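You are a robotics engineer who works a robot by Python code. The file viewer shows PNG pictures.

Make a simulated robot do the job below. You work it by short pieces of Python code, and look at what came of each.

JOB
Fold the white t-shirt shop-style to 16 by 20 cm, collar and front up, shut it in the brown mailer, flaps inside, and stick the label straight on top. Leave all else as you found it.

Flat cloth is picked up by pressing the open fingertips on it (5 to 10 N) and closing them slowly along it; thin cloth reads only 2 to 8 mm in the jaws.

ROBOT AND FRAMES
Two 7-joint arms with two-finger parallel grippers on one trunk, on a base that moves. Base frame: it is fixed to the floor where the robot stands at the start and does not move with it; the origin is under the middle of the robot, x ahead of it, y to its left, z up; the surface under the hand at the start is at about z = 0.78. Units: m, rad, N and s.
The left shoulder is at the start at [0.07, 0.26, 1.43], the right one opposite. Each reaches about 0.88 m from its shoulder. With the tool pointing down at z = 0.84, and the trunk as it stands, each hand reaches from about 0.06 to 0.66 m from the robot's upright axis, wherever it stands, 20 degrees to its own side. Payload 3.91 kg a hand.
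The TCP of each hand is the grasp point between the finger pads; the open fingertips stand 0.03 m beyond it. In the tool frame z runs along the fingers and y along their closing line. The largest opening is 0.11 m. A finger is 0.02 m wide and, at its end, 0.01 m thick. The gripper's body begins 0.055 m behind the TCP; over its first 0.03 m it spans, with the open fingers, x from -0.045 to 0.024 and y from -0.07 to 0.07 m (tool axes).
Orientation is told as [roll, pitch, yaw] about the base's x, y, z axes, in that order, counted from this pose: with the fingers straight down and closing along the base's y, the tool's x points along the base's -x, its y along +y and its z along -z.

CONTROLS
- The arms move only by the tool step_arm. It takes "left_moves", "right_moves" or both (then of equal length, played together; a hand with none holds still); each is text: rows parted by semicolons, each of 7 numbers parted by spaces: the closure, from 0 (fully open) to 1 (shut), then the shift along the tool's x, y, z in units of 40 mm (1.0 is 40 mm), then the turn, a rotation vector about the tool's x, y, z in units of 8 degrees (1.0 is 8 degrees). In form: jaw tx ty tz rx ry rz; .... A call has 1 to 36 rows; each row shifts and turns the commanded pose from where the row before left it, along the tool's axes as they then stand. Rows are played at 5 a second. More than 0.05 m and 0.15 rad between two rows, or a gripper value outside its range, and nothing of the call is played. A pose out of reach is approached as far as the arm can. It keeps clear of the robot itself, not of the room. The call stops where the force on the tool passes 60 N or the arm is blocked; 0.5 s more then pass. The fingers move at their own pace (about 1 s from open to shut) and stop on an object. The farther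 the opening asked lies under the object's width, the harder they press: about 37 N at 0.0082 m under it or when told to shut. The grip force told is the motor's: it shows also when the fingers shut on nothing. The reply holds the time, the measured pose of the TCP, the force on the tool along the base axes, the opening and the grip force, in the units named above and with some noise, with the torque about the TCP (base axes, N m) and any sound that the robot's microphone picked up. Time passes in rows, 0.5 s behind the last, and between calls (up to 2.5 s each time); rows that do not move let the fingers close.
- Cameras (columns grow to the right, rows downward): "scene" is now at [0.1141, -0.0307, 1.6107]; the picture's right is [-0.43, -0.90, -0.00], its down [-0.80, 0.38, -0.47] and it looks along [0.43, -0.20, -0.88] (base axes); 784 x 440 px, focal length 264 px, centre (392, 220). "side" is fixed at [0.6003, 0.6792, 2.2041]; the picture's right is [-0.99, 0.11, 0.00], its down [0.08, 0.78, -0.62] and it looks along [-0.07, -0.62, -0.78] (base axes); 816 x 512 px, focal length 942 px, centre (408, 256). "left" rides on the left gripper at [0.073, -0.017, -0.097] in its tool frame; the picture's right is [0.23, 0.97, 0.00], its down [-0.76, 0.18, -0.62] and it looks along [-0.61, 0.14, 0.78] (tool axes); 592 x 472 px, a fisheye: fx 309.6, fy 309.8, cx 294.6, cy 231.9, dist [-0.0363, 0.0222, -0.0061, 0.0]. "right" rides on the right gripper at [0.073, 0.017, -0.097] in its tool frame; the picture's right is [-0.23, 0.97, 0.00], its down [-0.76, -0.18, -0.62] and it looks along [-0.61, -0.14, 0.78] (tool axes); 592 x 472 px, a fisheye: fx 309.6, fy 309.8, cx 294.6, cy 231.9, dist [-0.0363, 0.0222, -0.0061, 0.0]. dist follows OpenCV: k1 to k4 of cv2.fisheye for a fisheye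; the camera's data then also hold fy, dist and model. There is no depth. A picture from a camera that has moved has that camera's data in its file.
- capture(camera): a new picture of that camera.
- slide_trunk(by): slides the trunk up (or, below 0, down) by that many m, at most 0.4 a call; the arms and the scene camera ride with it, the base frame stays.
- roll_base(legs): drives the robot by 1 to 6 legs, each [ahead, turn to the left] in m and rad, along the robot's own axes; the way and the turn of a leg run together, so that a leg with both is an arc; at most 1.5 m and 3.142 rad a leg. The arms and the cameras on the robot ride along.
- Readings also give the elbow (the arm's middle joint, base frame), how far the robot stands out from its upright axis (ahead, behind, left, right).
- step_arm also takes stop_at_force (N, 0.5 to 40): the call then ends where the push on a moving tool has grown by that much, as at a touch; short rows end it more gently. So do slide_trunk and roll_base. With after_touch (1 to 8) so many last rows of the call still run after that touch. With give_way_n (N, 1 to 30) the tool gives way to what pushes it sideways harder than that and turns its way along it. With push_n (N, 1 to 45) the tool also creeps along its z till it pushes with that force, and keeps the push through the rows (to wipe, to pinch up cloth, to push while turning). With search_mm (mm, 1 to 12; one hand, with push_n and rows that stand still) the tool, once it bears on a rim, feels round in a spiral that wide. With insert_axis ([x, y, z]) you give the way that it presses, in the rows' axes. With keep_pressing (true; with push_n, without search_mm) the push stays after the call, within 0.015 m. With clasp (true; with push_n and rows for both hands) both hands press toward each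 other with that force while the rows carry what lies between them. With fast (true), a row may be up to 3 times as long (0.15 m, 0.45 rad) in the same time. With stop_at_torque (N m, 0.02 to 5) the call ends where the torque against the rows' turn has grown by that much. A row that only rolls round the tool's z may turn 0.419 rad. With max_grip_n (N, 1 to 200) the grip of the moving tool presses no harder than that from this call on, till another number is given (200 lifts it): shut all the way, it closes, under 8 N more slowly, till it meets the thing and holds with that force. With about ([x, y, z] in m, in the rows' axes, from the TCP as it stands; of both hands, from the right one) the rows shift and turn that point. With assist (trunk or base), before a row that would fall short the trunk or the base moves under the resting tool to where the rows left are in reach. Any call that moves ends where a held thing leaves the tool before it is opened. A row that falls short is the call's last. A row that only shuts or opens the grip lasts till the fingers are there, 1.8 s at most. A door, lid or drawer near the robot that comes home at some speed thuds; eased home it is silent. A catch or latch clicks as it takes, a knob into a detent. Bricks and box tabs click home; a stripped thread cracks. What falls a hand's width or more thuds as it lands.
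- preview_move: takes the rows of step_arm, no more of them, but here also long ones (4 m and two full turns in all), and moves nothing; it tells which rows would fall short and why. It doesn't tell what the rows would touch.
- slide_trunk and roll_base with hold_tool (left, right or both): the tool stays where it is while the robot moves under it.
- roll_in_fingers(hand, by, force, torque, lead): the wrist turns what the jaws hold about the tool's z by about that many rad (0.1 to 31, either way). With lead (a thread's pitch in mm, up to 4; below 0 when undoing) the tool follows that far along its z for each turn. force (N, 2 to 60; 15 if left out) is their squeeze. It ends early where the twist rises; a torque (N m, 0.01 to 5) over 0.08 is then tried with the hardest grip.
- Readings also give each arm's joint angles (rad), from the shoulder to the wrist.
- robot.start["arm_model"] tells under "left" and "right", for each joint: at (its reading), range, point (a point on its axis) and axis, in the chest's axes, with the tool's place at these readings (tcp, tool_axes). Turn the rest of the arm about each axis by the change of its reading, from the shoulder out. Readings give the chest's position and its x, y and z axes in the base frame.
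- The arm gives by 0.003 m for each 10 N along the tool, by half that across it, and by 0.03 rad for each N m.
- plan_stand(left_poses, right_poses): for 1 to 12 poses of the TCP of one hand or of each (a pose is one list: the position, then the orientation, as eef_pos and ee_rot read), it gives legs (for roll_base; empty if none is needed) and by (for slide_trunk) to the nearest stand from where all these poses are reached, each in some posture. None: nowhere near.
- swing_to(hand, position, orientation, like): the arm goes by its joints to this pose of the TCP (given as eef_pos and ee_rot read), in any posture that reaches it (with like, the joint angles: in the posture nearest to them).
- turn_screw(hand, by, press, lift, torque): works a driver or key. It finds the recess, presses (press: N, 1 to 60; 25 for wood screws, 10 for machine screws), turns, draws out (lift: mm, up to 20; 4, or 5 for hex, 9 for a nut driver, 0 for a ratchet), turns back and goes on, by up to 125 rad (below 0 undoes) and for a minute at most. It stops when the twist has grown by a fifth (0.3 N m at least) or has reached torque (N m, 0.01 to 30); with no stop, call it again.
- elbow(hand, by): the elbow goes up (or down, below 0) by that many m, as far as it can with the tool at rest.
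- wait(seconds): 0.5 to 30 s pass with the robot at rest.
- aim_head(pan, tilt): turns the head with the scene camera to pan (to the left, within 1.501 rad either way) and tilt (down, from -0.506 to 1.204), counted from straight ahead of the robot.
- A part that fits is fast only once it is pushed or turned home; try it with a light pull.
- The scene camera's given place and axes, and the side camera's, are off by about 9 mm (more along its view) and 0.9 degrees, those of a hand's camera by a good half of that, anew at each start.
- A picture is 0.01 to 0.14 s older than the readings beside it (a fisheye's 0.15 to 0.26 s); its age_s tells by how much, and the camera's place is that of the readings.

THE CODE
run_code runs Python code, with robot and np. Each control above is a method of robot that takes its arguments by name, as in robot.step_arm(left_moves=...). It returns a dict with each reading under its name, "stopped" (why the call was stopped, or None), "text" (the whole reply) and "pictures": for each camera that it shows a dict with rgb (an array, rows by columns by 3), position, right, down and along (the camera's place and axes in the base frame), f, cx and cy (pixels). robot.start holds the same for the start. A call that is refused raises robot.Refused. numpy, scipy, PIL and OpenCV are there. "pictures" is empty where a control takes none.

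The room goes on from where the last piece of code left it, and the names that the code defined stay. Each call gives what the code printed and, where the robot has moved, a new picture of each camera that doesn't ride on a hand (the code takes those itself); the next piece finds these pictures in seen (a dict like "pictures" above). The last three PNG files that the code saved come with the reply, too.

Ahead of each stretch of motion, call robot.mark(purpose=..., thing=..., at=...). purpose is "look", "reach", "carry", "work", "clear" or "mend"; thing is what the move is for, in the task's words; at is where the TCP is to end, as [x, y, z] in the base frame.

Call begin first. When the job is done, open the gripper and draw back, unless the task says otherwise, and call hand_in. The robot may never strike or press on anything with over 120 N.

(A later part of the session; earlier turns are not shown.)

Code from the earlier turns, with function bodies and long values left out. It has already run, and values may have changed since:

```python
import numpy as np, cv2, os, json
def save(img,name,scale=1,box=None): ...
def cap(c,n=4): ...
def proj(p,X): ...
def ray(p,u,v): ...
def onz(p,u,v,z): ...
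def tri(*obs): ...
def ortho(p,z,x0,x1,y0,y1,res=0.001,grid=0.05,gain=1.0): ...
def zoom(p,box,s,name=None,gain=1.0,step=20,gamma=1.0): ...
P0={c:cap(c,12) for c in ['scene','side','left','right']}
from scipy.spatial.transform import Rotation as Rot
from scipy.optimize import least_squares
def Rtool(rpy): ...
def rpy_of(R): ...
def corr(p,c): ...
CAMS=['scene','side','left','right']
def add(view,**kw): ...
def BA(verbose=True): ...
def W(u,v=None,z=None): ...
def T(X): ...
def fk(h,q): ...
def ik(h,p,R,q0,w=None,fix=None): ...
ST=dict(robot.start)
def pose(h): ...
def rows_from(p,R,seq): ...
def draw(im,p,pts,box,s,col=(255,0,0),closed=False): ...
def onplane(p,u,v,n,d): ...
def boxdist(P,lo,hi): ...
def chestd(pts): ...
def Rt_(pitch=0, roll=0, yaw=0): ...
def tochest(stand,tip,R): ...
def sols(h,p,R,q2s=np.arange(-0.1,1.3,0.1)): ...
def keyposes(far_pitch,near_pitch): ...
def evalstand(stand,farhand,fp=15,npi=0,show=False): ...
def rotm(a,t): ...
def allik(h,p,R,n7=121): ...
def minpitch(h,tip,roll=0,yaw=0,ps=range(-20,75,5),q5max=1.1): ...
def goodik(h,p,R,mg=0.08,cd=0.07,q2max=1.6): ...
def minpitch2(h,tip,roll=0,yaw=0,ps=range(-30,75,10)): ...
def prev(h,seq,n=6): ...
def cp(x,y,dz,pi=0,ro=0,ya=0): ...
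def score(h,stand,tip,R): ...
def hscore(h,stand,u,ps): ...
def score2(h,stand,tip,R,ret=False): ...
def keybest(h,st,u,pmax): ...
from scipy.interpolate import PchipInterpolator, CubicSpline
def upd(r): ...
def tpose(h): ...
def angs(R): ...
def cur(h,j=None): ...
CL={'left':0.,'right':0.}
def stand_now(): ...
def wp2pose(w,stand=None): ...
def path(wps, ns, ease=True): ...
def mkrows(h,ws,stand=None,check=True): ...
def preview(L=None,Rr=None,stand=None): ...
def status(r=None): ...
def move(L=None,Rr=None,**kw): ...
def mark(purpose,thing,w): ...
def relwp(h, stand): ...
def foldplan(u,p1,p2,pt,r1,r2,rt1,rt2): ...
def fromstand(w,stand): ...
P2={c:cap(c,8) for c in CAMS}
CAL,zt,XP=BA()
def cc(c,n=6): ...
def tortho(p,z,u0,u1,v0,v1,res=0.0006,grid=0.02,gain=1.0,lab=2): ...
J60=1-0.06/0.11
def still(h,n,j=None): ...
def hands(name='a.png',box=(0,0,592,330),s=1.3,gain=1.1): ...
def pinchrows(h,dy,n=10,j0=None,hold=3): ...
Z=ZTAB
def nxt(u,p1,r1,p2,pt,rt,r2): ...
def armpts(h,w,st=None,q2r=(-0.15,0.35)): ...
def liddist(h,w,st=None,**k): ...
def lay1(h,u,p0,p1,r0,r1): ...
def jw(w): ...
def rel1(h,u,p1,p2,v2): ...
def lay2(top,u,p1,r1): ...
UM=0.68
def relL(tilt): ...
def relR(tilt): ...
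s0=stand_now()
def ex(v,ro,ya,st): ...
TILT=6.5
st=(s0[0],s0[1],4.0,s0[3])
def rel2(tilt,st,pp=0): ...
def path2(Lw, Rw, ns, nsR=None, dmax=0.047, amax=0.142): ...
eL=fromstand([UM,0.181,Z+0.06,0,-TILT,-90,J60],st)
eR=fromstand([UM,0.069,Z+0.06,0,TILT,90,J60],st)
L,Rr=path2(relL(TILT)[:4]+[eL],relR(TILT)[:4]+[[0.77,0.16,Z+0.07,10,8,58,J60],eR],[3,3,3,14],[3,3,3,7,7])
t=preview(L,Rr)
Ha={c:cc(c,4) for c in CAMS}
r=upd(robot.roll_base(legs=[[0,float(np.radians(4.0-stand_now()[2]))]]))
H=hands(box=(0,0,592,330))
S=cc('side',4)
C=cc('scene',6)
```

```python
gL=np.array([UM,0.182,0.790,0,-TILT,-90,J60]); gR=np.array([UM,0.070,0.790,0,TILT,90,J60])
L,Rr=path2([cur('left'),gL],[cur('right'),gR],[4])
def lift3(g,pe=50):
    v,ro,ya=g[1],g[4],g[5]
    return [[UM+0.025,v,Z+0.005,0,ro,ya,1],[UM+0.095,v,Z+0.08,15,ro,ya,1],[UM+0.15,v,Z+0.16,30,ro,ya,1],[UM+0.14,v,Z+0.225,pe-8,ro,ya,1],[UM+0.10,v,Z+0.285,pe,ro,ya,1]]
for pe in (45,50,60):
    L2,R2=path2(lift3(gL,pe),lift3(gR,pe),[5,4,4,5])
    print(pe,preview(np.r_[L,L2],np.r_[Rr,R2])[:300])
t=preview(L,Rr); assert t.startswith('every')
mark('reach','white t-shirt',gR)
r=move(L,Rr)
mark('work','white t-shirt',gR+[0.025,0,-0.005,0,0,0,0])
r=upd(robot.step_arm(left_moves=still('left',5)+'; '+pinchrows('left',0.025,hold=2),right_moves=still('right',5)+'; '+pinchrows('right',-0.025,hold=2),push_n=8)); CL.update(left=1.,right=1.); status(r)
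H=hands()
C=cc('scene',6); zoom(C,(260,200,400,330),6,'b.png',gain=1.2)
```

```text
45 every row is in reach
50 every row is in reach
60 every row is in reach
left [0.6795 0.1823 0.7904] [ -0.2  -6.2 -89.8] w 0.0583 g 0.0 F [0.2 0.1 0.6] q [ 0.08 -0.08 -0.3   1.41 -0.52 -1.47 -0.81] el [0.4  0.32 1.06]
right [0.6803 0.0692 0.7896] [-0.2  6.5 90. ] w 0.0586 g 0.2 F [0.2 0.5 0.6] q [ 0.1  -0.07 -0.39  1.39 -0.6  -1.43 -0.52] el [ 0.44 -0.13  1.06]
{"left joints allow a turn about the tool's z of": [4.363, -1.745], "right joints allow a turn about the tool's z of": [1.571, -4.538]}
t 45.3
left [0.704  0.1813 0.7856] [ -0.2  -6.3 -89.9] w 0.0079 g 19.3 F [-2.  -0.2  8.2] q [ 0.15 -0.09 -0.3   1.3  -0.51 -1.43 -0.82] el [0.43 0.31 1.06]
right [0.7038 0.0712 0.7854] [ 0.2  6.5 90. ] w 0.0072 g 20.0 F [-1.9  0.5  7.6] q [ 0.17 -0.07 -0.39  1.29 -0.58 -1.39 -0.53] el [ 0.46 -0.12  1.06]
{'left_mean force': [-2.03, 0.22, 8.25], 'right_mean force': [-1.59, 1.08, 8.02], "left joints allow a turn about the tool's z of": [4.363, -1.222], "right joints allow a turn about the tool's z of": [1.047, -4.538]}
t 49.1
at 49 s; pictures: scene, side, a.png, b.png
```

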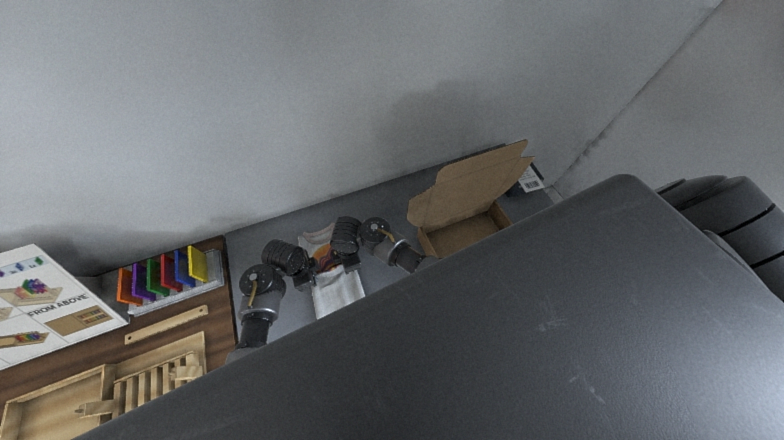

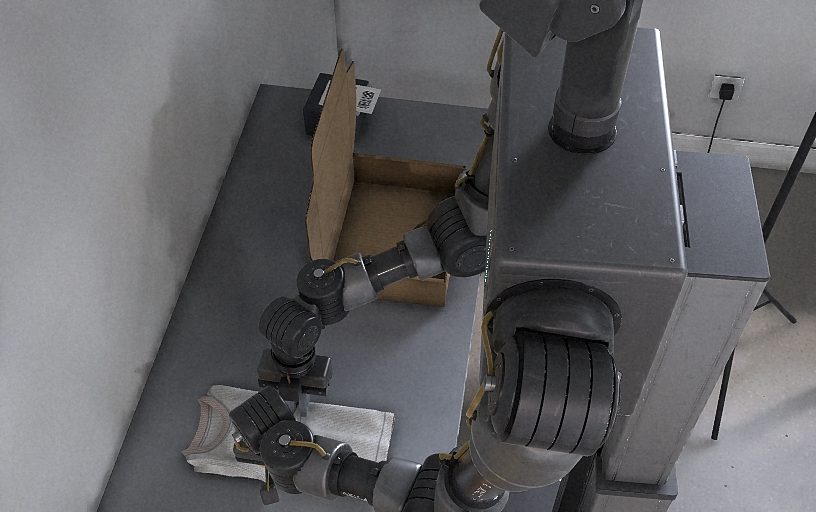

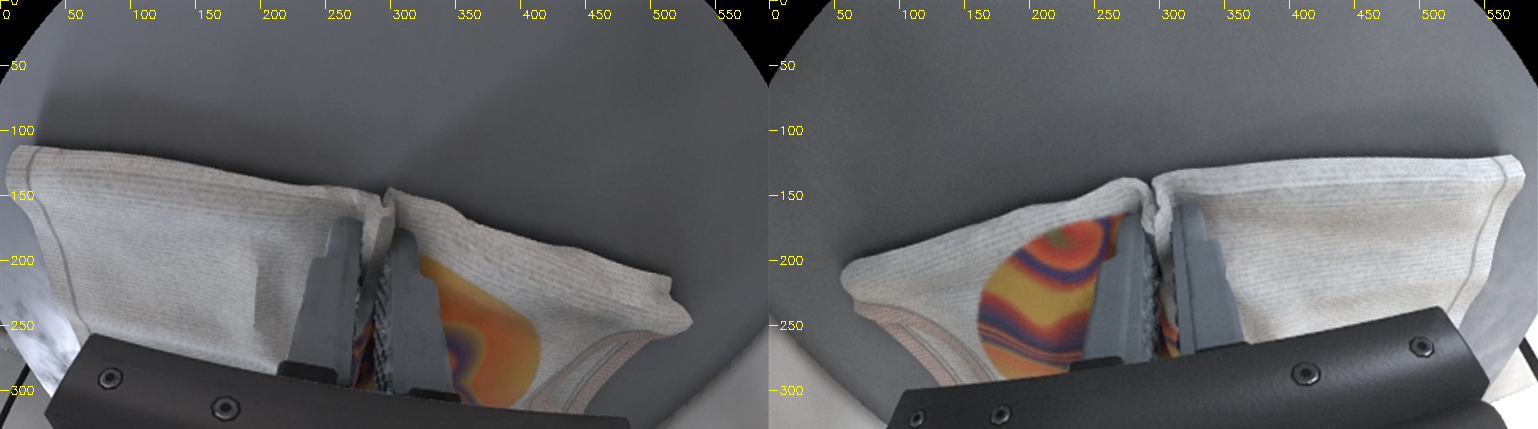

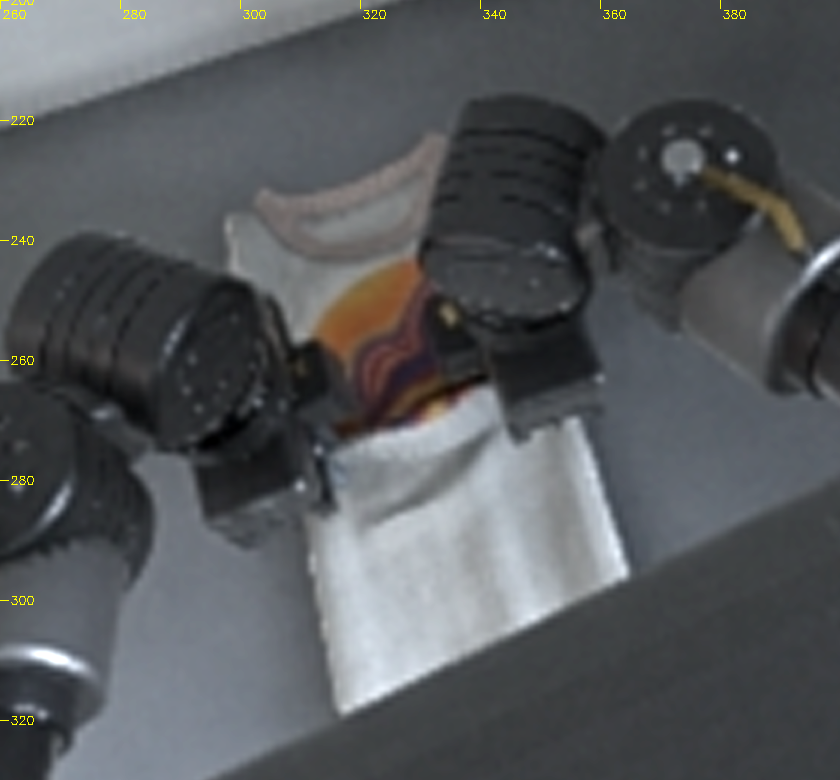

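```python
V0=(0,0,0,stand_now()[3])
cL=fromstand([0.50,0.0565,Z+0.285,48,-TILT,-90,1],V0); cR=fromstand([0.50,-0.0565,Z+0.285,48,TILT,90,1],V0); print(cL,cR)
a=lift3(gL,48); b=lift3(gR,48)
L,Rr=path2([cur('left')]+a[1:4]+[cL],[cur('right')]+b[1:4]+[cR],[7,5,4,5])
L[:,2]=np.maximum(L[:,2],cur('left')[2]+0.003); Rr[:,2]=np.maximum(Rr[:,2],cur('right')[2]+0.003)
t=preview(L,Rr); print(t); assert t.startswith('every')
mark('work','white t-shirt',Rr[-1])
r=move(L,Rr)
H=hands(box=(0,0,592,330))
S=cc('side',4); zoom(S,(160,280,460,512),4,'b.png',gain=1.2)
C=cc('scene',6); zoom(C,(230,170,400,330),5,'c.png',gain=1.2)
```

```text
[  0.78076768   0.17694834   1.06674435  48.37957931  -2.23344775
 -84.27455515   1.        ] [7.88323338e-01 6.42005289e-02 1.06675565e+00 4.75131068e+01
 1.06886788e+01 9.56594362e+01 1.00000000e+00]
every row is in reach
left [0.7809 0.1777 1.0635] [ 48.5  -2.3 -84.5] w 0.0074 g 17.9 F [ 0.1 -0.8 -0.7] q [ 0.81  0.42 -1.5   2.13  0.   -1.64  0.01] el [0.59 0.49 1.18]
right [0.7901 0.0636 1.0628] [47.4 10.5 95.5] w 0.007 g 18.9 F [-0.4  0.4 -0.6] q [ 0.72  0.4  -1.34  2.13 -0.2  -1.64  0.07] el [ 0.62 -0.27  1.16]
{"left joints allow a turn about the tool's z of": [3.316, -3.316], "right joints allow a turn about the tool's z of": [3.316, -3.316]}
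t 53.7
at 56 s; pictures: scene, side, a.png, b.png, c.png
```

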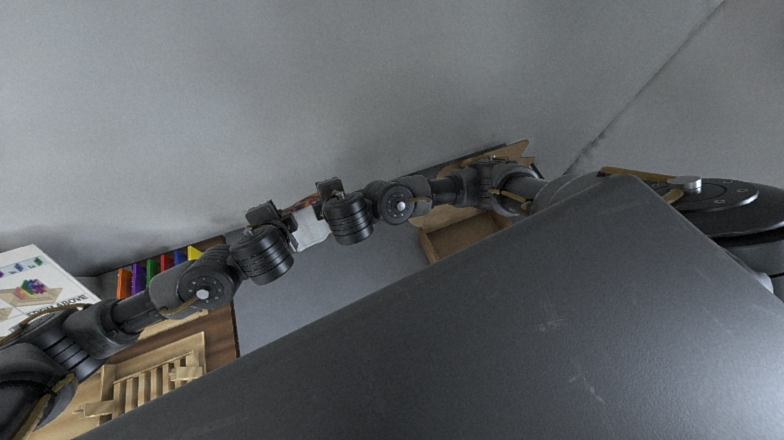

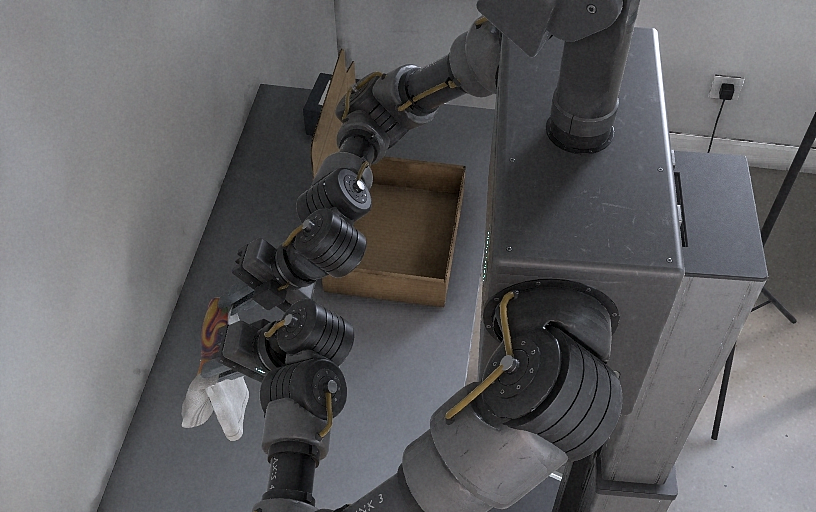

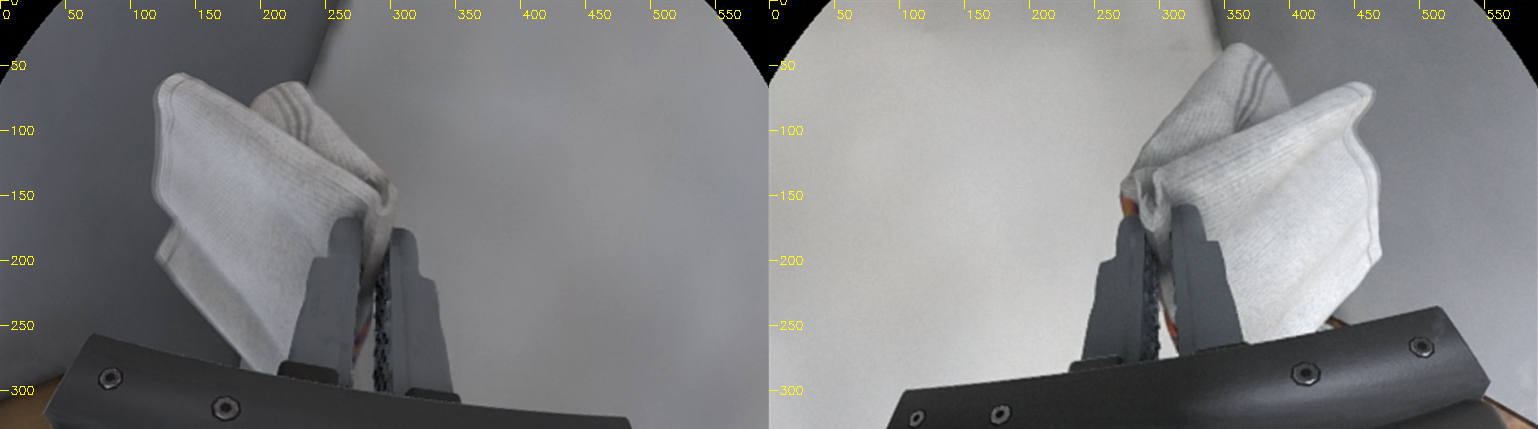

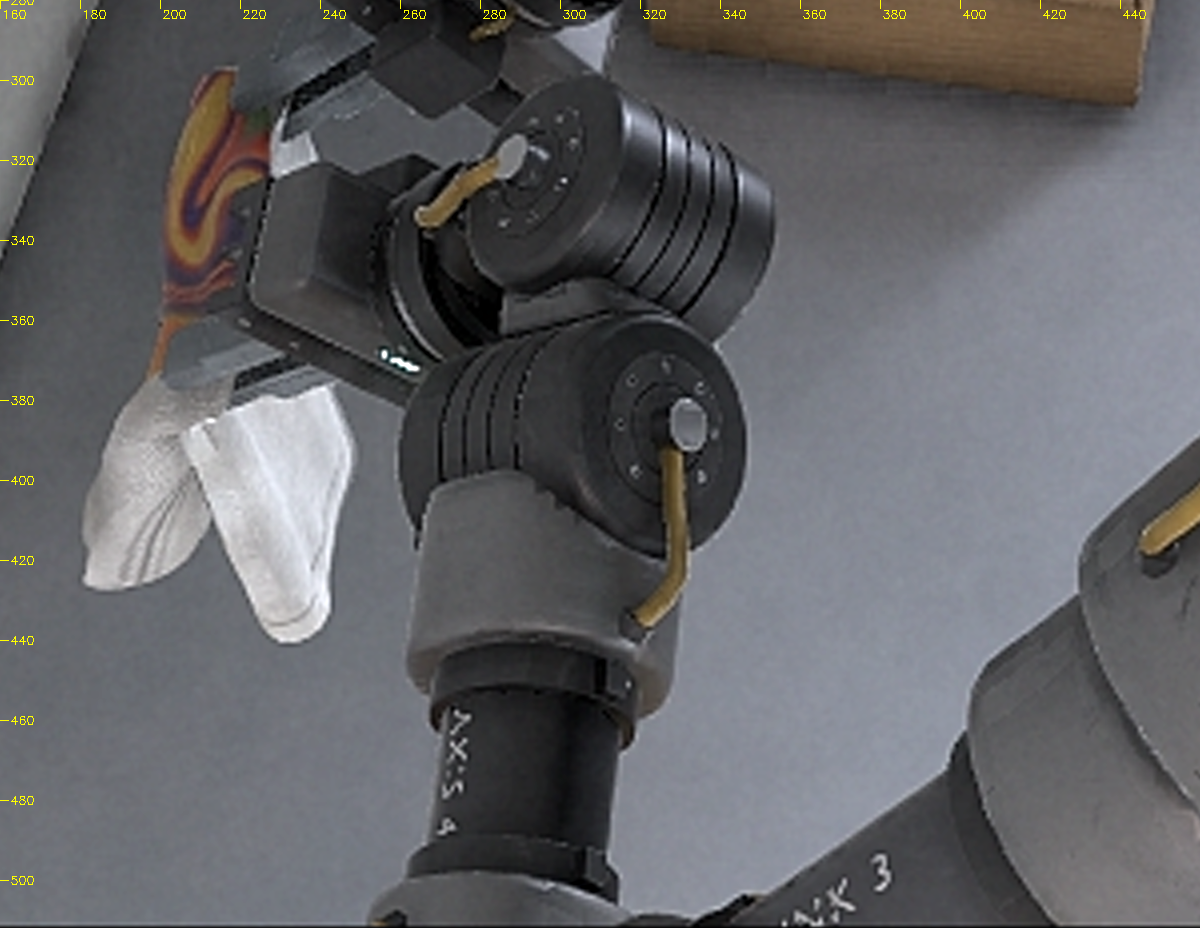

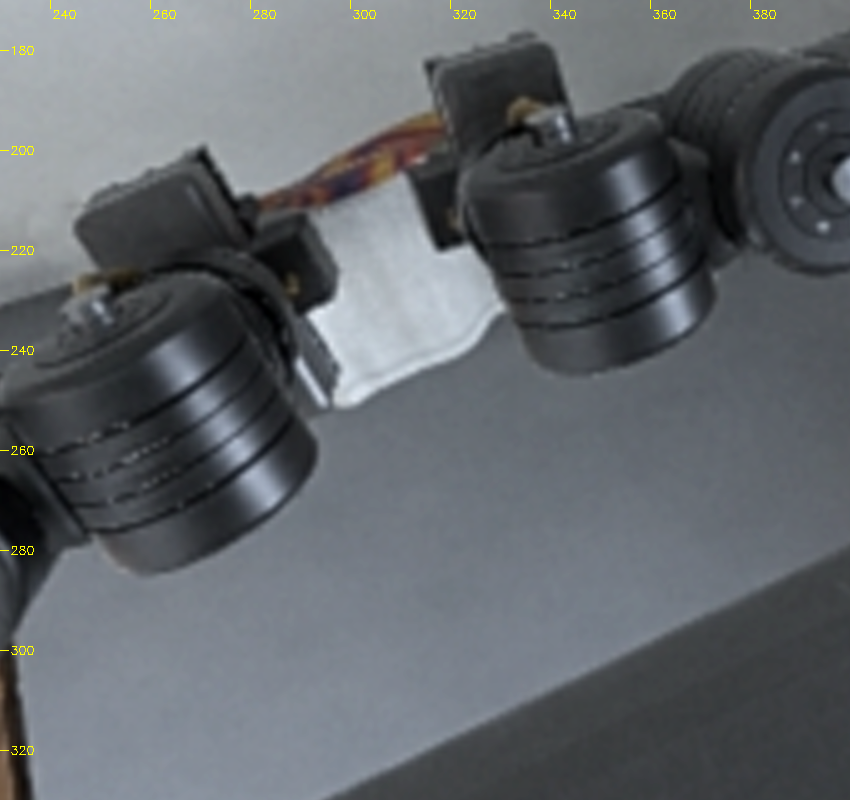

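```python
H={c:cc(c,8) for c in('left','right')}
def T3(*o):
    X,r=tri(*o); return np.round(T(X),3),r
print('hem L corner',T3((S,232,439),(H['left'],135,58)))
print('collar L corner',T3((S,182,425),(H['left'],229,64)))
print('hem L corner scene',T3((S,232,439),(C,298,251)))
print('hem R corner',T3((H['left'],121,200),(H['right'],457,64)))
print('hem L corner',T3((H['left'],135,58),(H['right'],469,197)))
save(np.hstack([zoom(H['left'],(100,40,330,290),3,gain=1.4),zoom(H['right'],(250,20,480,270),3,gain=1.2)]),'a.png')
# lid geometry from the first pictures
Sc=corr(P0['scene'],CAL['scene']); Sd=corr(P0['side'],CAL['side'])
pts=dict(lidTL=((412.8,118.5),(312.6,180.3)),lidTR=((497.8,109.3),(345.8,71.8)),hingeL=((408,167.3),(324.5,264)),hingeR=((477,157.5),(353,154)),tuckR=((501,90),(341.5,48.5)))
for k,(a,b) in pts.items(): print(k,T3((Sc,*a),(Sd,*b)))
```

```text
hem L corner (array([0.765, 0.196, 0.908]), array([0.0006, 0.0006]))
collar L corner (array([0.836, 0.199, 0.935]), array([0.0005, 0.0005]))
hem L corner scene (array([0.766, 0.189, 0.89 ]), array([0.0037, 0.0037]))
hem R corner (array([0.773, 0.053, 0.9  ]), array([0.0039, 0.0039]))
hem L corner (array([0.766, 0.192, 0.893]), array([0.0053, 0.0053]))
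lidTL (array([ 0.716, -0.19 ,  1.075]), array([0.0013, 0.0013]))
lidTR (array([ 0.715, -0.455,  1.073]), array([0.0001, 0.0001]))
hingeL (array([ 0.712, -0.191,  0.857]), array([0.0033, 0.0033]))
hingeR (array([ 0.711, -0.455,  0.865]), array([0.0008, 0.0008]))
tuckR (array([ 0.716, -0.439,  1.139]), array([0.0001, 0.0001]))
at 56 s; pictures: a.png
```

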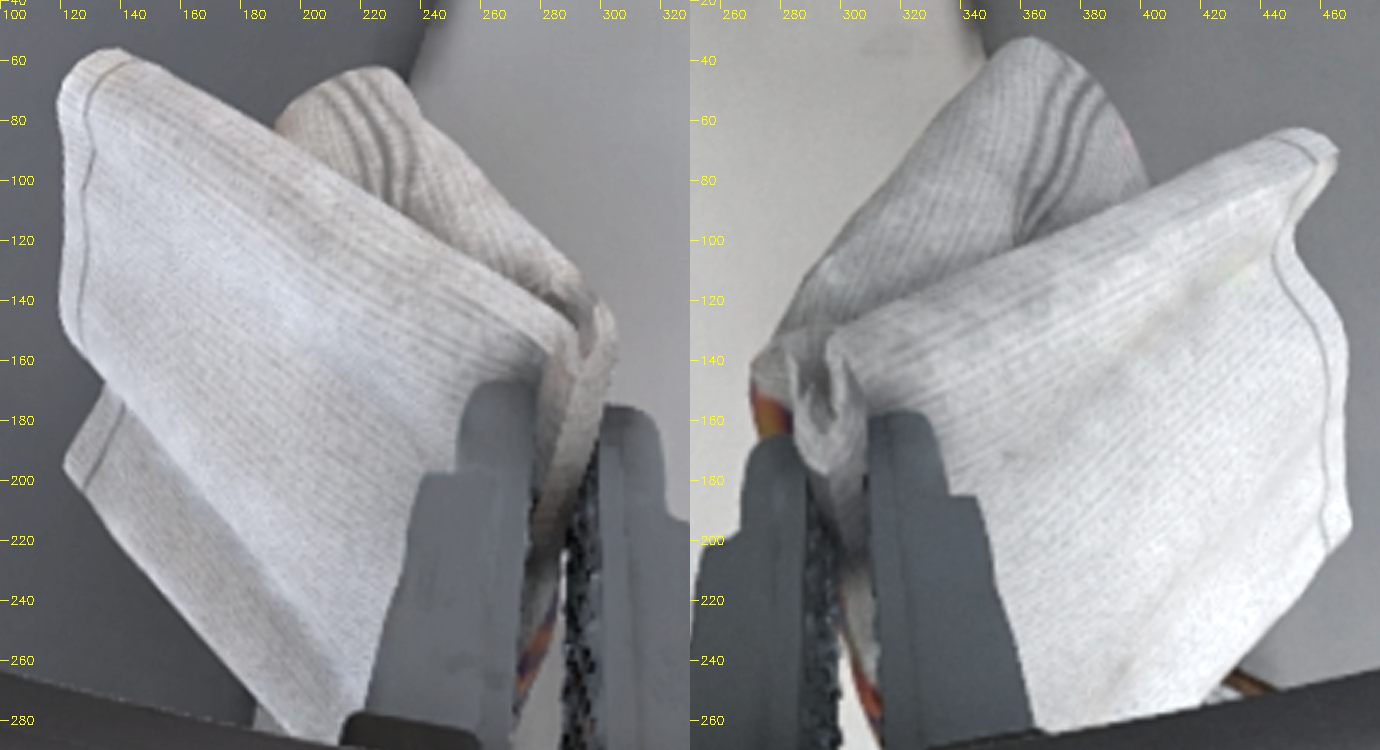

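```python
LID=np.array([[0.714,v_,z_] for v_ in np.linspace(-0.128,-0.52,21) for z_ in np.linspace(0.78,1.14,19) if (z_<=1.075 and (z_>0.86 or abs(v_+0.325)<0.145)) or abs(v_+0.325)<0.135])
feet=[T(onz(S,*uv,0.0)) for uv in[(715,438),(795,322),(625,299)]]; print(np.round(feet,3))
def simlegs(st,legs,n=25):
    u,v,h=st[0],st[1],np.radians(st[2]); out=[(u,v,h)]
    for d,t in legs:
        for i in range(n):
            u+=d/n*np.cos(h+t/n/2); v+=d/n*np.sin(h+t/n/2); h+=t/n; out.append((u,v,h))
    return np.array(out)
s0=stand_now(); goal=(0.13,-0.326,0)
def legs_of(x,d1,d3): return [[d1,x[0]],[x[1],0],[d3,np.radians(goal[2]-s0[2])-x[0]]]
body=[]
for h in('left','right'):
    p=fk(h,ST[h+'_joint angles'])[2]+[0,0,s0[3]]; body+=list(np.linspace(p[1],p[3],6))+list(np.linspace(p[3],p[5],6))
body=np.array(body); pk=np.array([[x,y,0.9] for x in(0.46,0.555) for y in(-0.08,0,0.08)])
for d1,d3 in[(-0.12,0),(-0.16,0),(-0.16,-0.04),(-0.2,0)]:
    x=least_squares(lambda x:simlegs(s0,legs_of(x,d1,d3))[-1,:2]-goal[:2],[1.3,-0.3]).x; legs=legs_of(x,d1,d3); tr=simlegs(s0,legs)
    f=lambda B:min(np.linalg.norm((B@Rot.from_euler('z',h).as_matrix().T+[u,v,0])[:,None]-LID[None],axis=-1).min() for u,v,h in tr)
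    print(np.round(legs,3).tolist(),'arm-lid',round(f(body),3),'shirt-lid',round(f(pk),3),'tripod',np.round([np.linalg.norm(tr[:,:2]-q[:2],axis=1).min() for q in feet],3),'leg',np.linalg.norm(tr[:,:2]-[0.47,0.378],axis=1).min().round(3))
# height of the wooden toy on the next table
print(T3((corr(P0['scene'],CAL['scene']),207,232),(corr(P2['scene'],CAL['scene']),230,306)))
save(np.hstack([zoom(P0['side'],(290,30,400,290),3,gain=1.5),zoom(S,(290,30,400,290),3,gain=1.5)]),'a.png')
```

```text
[[-0.2   -0.434  0.   ]
 [-0.435 -0.835  0.   ]
 [ 0.037 -0.839  0.   ]]
[[-0.12, 1.293], [-0.348, 0.0], [0.0, -1.36]] arm-lid 0.049 shirt-lid 0.024 tripod [0.347 0.761 0.521] leg 0.344
[[-0.16, 1.351], [-0.317, 0.0], [0.0, -1.418]] arm-lid 0.053 shirt-lid 0.024 tripod [0.347 0.761 0.521] leg 0.344
[[-0.16, 1.415], [-0.287, 0.0], [-0.04, -1.482]] arm-lid 0.052 shirt-lid 0.019 tripod [0.347 0.761 0.521] leg 0.344
[[-0.2, 1.413], [-0.286, 0.0], [0.0, -1.48]] arm-lid 0.057 shirt-lid 0.024 tripod [0.347 0.761 0.521] leg 0.344
(array([0.612, 0.522, 0.796]), array([0.0038, 0.0038]))
at 56 s; pictures: a.png
```

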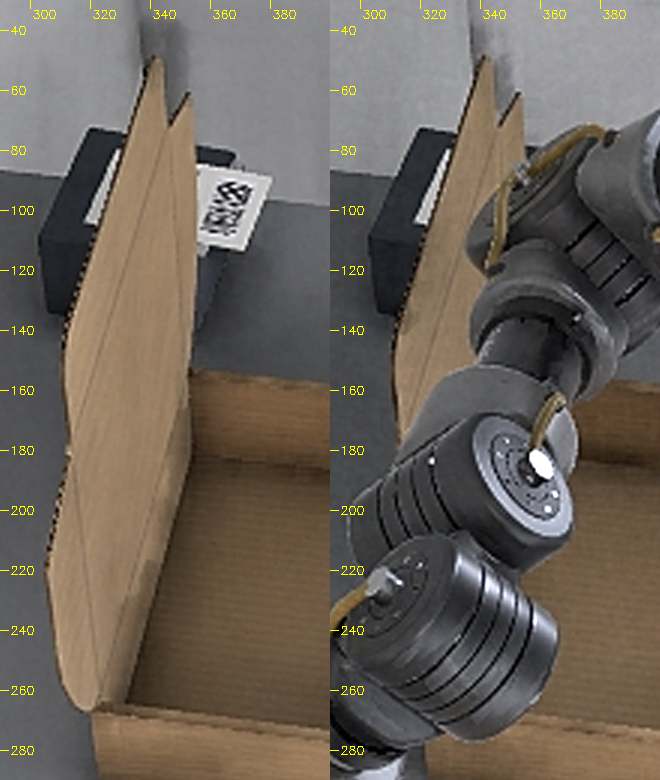

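```python
def legs_of(x,d0,d1): return [[d0,0.0],[d1,x[0]],[x[1],0.0],[0.0,np.radians(goal[2]-s0[2])-x[0]]]
for d0,d1 in[(-0.06,-0.12),(-0.08,-0.10),(-0.10,-0.08),(-0.12,-0.05)]:
    x=least_squares(lambda x:simlegs(s0,legs_of(x,d0,d1))[-1,:2]-goal[:2],[1.3,-0.3]).x; legs=legs_of(x,d0,d1); tr=simlegs(s0,legs)
    f=lambda B:min(np.linalg.norm((B@Rot.from_euler('z',h).as_matrix().T+[u,v,0])[:,None]-LID[None],axis=-1).min() for u,v,h in tr)
    print(np.round(legs,3).tolist(),'arm-lid',round(f(body),3),'shirt-lid',round(f(pk),3),'tripod',np.round([np.linalg.norm(tr[:,:2]-q[:2],axis=1).min() for q in feet],3))
# laydown preview as seen from the goal stand
GS=(0.13,-0.326,0,s0[3]); VB=-0.326
def laybox(s):
    v=VB+s*0.0565; ro=-s*TILT; ya=-s*90
    return [[0.665,v,1.0,48,ro,ya,1],[0.695,v,0.962,48,ro,ya,1],[0.68,v,0.942,46,ro,ya,1],[0.60,v,0.915,42,ro,ya,1],[0.545,v,0.865,30,ro,ya,1],[0.533,v,0.80,10,ro,ya,1],[0.525,v,0.81,2,ro,ya,.8],[0.56,v,0.9,10,ro,ya,.8]]
L=path([relwp('left',GS)]+laybox(1),[3,3,2,4,4,5,3,4]); Rr=path([relwp('right',GS)]+laybox(-1),[3,3,2,4,4,5,3,4])
print(preview(L,Rr,GS))
```

```text
[[-0.06, 0.0], [-0.12, 1.443], [-0.332, 0.0], [0.0, -1.51]] arm-lid 0.093 shirt-lid 0.024 tripod [0.347 0.761 0.521]
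[[-0.08, 0.0], [-0.1, 1.463], [-0.342, 0.0], [0.0, -1.53]] arm-lid 0.093 shirt-lid 0.024 tripod [0.347 0.761 0.521]
[[-0.1, 0.0], [-0.08, 1.483], [-0.354, 0.0], [0.0, -1.55]] arm-lid 0.093 shirt-lid 0.024 tripod [0.347 0.761 0.521]
[[-0.12, 0.0], [-0.05, 1.487], [-0.372, 0.0], [0.0, -1.554]] arm-lid 0.093 shirt-lid 0.024 tripod [0.347 0.761 0.521]
every row is in reach
at 56 s; pictures: scene, side
```

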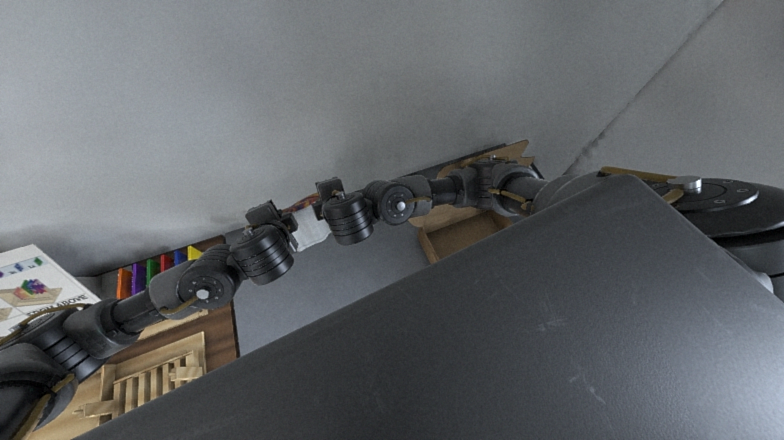

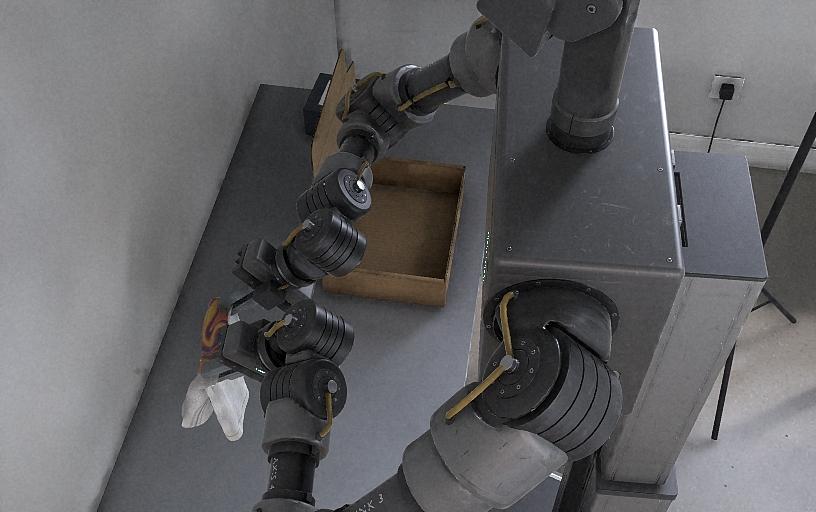

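```python
d0,d1=-0.08,-0.10
x=least_squares(lambda x:simlegs(s0,legs_of(x,d0,d1))[-1,:2]-goal[:2],[1.3,-0.3]).x; legs=[[float(a),float(b)] for a,b in legs_of(x,d0,d1)]
mark('carry','white t-shirt',[0.63,VB-0.056,1.063,48,TILT,90,1])
r=upd(robot.roll_base(legs=legs[:3])); status(r); s1=stand_now(); print(s1)
assert not r['stopped']
Pm={c:cc(c,6) for c in('side','scene')}
if 0.10<s1[0]<0.143 and abs(s1[1]+0.326)<0.04:
    r=upd(robot.roll_base(legs=[[0.0,float(-np.radians(s1[2]))]])); status(r); print(stand_now())
H=hands(box=(0,0,592,330))
S=cc('side',4); zoom(S,(280,30,500,330),3,'b.png',gain=1.4)
```

```text
left [0.0935 0.1729 1.0641] [ 5.3 48.5  4.1] w 0.0074 g 16.9 F [ 0.5 -0.5 -0.6] q [ 0.82  0.41 -1.5   2.13  0.   -1.64  0.03] el [-0.24  0.02  1.18]
right [0.2075 0.1725 1.0637] [ -3.7  48.1 174.6] w 0.0067 g 18.1 F [-0.5 -0.8 -0.3] q [ 0.71  0.4  -1.33  2.13 -0.2  -1.63  0.06] el [ 0.53 -0.02  1.16]
t 62.8
(np.float64(0.13962243780781583), np.float64(-0.3272730127288265), np.float64(88.73917210267842), np.float64(1.43))
left [ 0.6396 -0.2775  1.0635] [ 48.2  -7.7 -91.2] w 0.0073 g 18.0 F [-0.2 -0.9 -0.5] q [ 0.82  0.41 -1.51  2.13  0.   -1.64  0.04] el [0.48 0.05 1.19]
right [ 0.6399 -0.3918  1.0627] [47.9  5.1 88.4] w 0.0067 g 18.0 F [-0.4  0.5 -0.6] q [ 0.71  0.4  -1.33  2.12 -0.2  -1.64  0.06] el [ 0.44 -0.71  1.16]
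t 68.2
(np.float64(0.14019512883442578), np.float64(-0.3248333354985272), np.float64(-1.0994781493760628), np.float64(1.43))
at 69 s; pictures: scene, side, a.png, b.png
```

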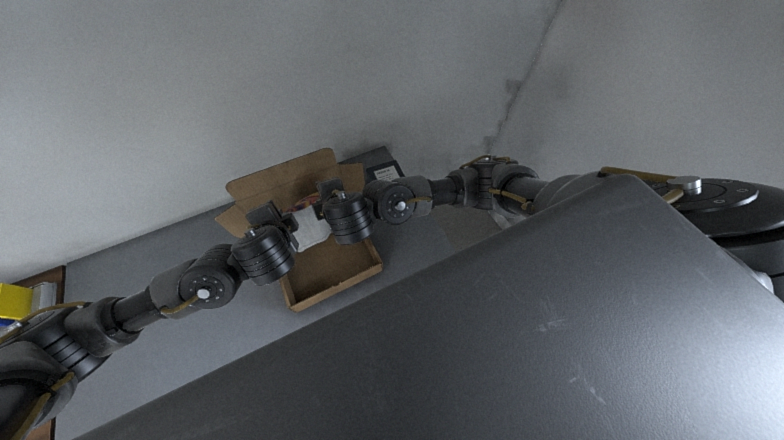

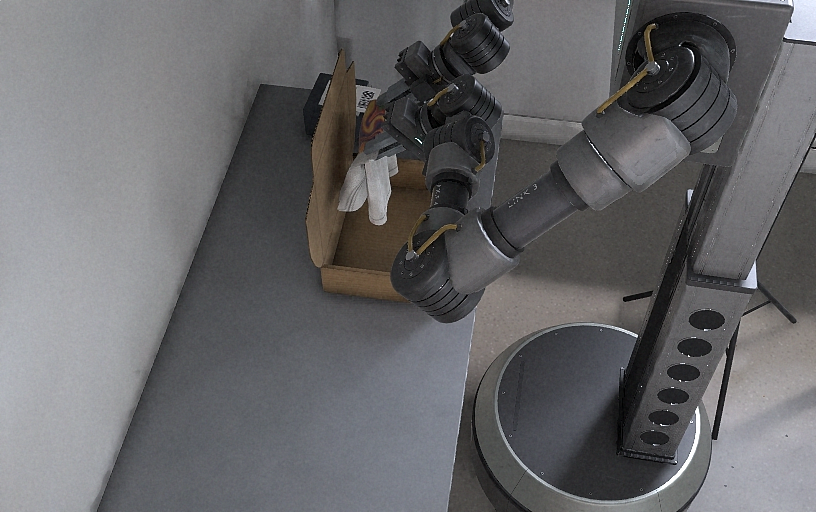

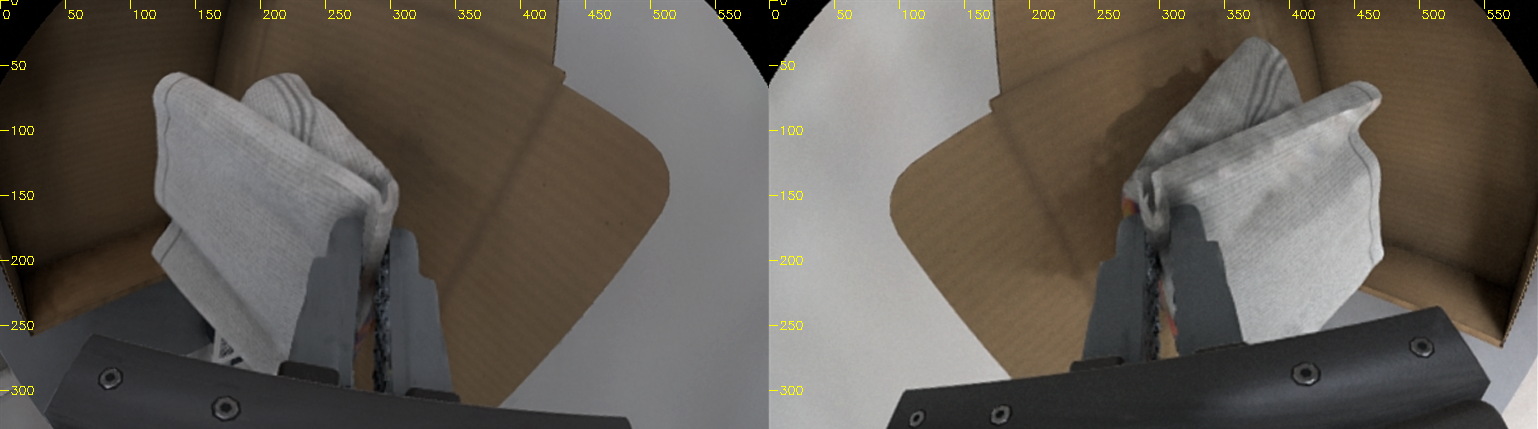

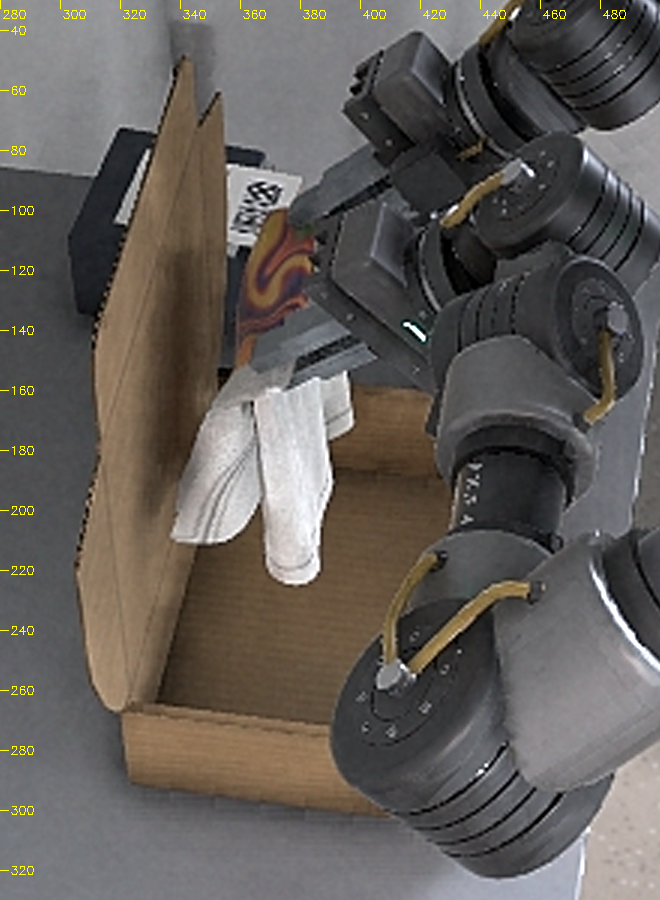

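```python
H={c:cc(c,8) for c in('left','right')}; C=cc('scene',8)
def overlay(p,polys,box,s,gain=1.3):
    im=zoom(p,box,s,gain=gain,step=50)
    for P in polys:
        P=np.array(P,float); D=np.concatenate([np.linspace(a,b,12) for a,b in zip(P,P[1:])])
        draw(im,p,W(D),box,s,(0,255,0))
    return im
BU0,BU1,BV0,BV1,BZ=0.4920,0.7170,-0.4693,-0.1815,0.856
polys=[[[BU0,BV0,BZ],[BU1,BV0,BZ],[BU1,BV1,BZ],[BU0,BV1,BZ],[BU0,BV0,BZ]],
[[0.714,-0.19,0.858],[0.715,-0.19,1.075],[0.715,-0.457,1.075],[0.714,-0.457,0.858]],
[[BU0+.003,BV0+.011,.784],[BU1-.003,BV0+.011,.784],[BU1-.003,BV1-.011,.784],[BU0+.003,BV1-.011,.784],[BU0+.003,BV0+.011,.784]]]
save(overlay(H['left'],polys,(0,0,592,330),2.2,1.6),'a.png'); save(overlay(H['right'],polys,(0,0,592,330),2.2,1.4),'b.png'); save(overlay(C,polys,(200,135,420,320),4.5,1.5),'c.png')
```

```text
at 69 s; pictures: a.png, b.png, c.png
```

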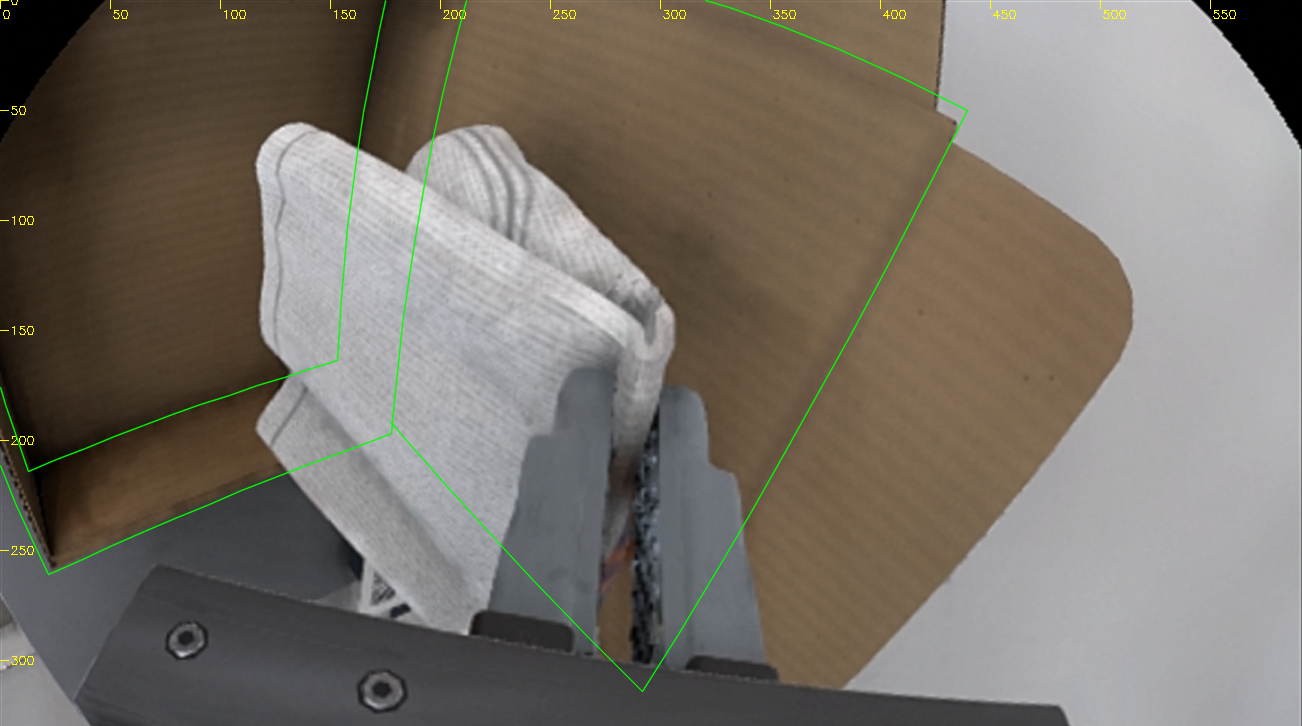

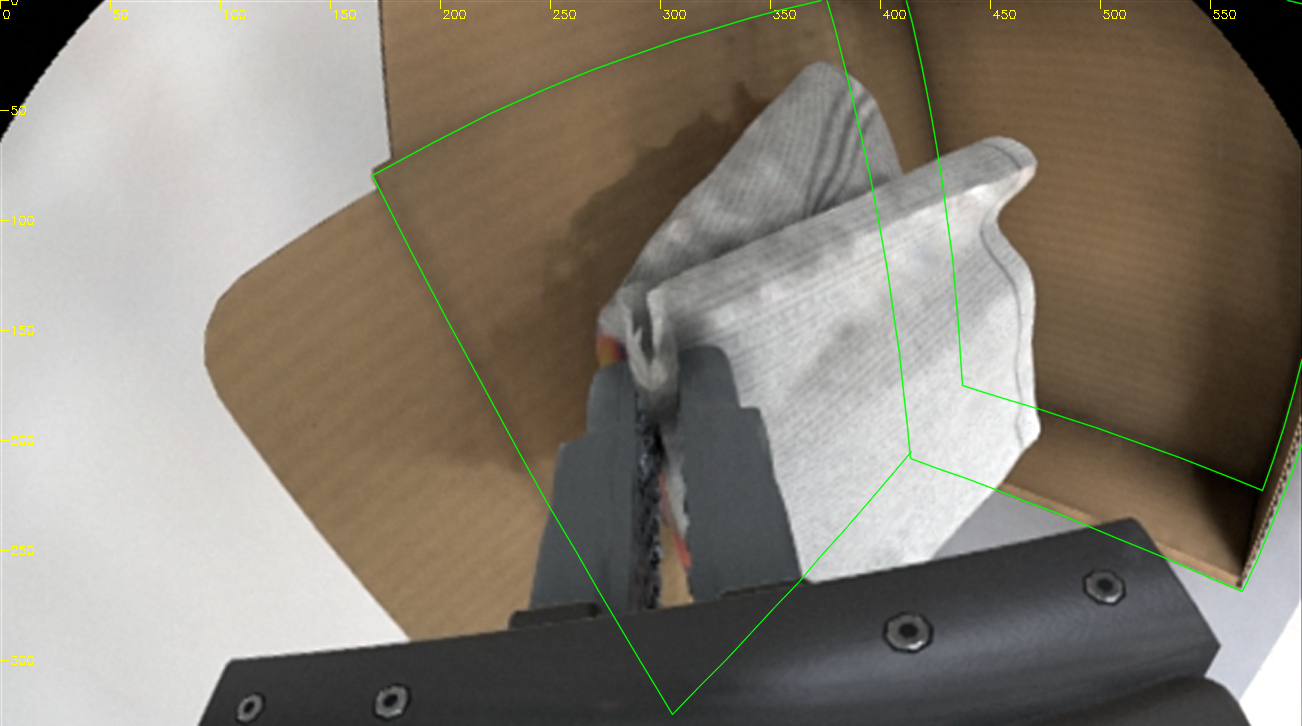

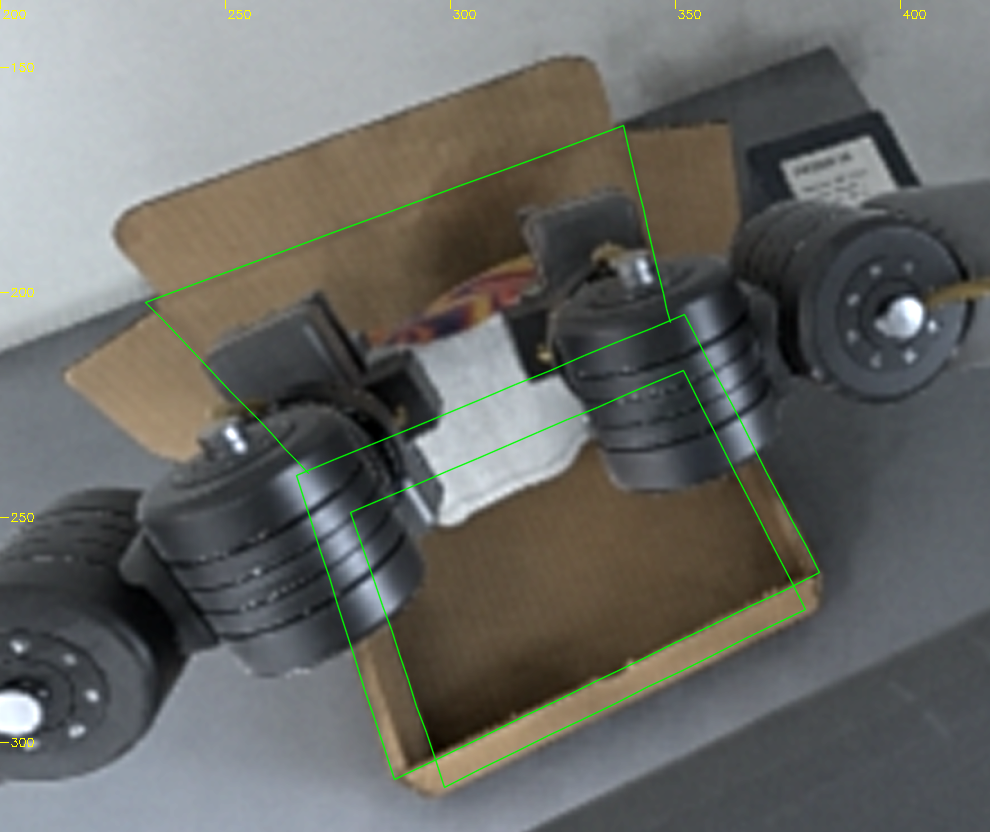

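```python
VB=-0.3245
def bw(s,u,z,p,j=1,hw=0.057): return [u,VB+s*hw,z,p,-s*TILT,-s*90,j]
L,Rr=path2([cur('left'),bw(1,0.66,0.99,50),bw(1,0.693,0.963,52)],[cur('right'),bw(-1,0.66,0.99,50),bw(-1,0.693,0.963,52)],[5,5])
t=preview(L,Rr); print(t); assert t.startswith('every')
mark('carry','white t-shirt',Rr[-1])
r=move(L,Rr)
H=hands(box=(0,0,592,330),gain=1.4)
S=cc('side',4); zoom(S,(280,120,500,330),4,'b.png',gain=1.4)
```

```text
every row is in reach
left [ 0.6927 -0.267   0.9633] [ 52.2  -6.2 -89.7] w 0.0073 g 16.8 F [-0.4 -0.6 -0.4] q [ 1.09  0.32 -2.04  1.77  0.04 -1.36  0.51] el [0.54 0.02 1.25]
right [ 0.6933 -0.3814  0.9637] [51.9  6.6 89.8] w 0.0067 g 17.9 F [-0.7  0.4 -0.3] q [ 1.11  0.27 -2.02  1.74 -0.11 -1.33  0.62] el [ 0.53 -0.67  1.25]
{"left joints allow a turn about the tool's z of": [5.061, -4.712], "right joints allow a turn about the tool's z of": [4.712, -5.061]}
t 71.0
at 71 s; pictures: scene, side, a.png, b.png
```

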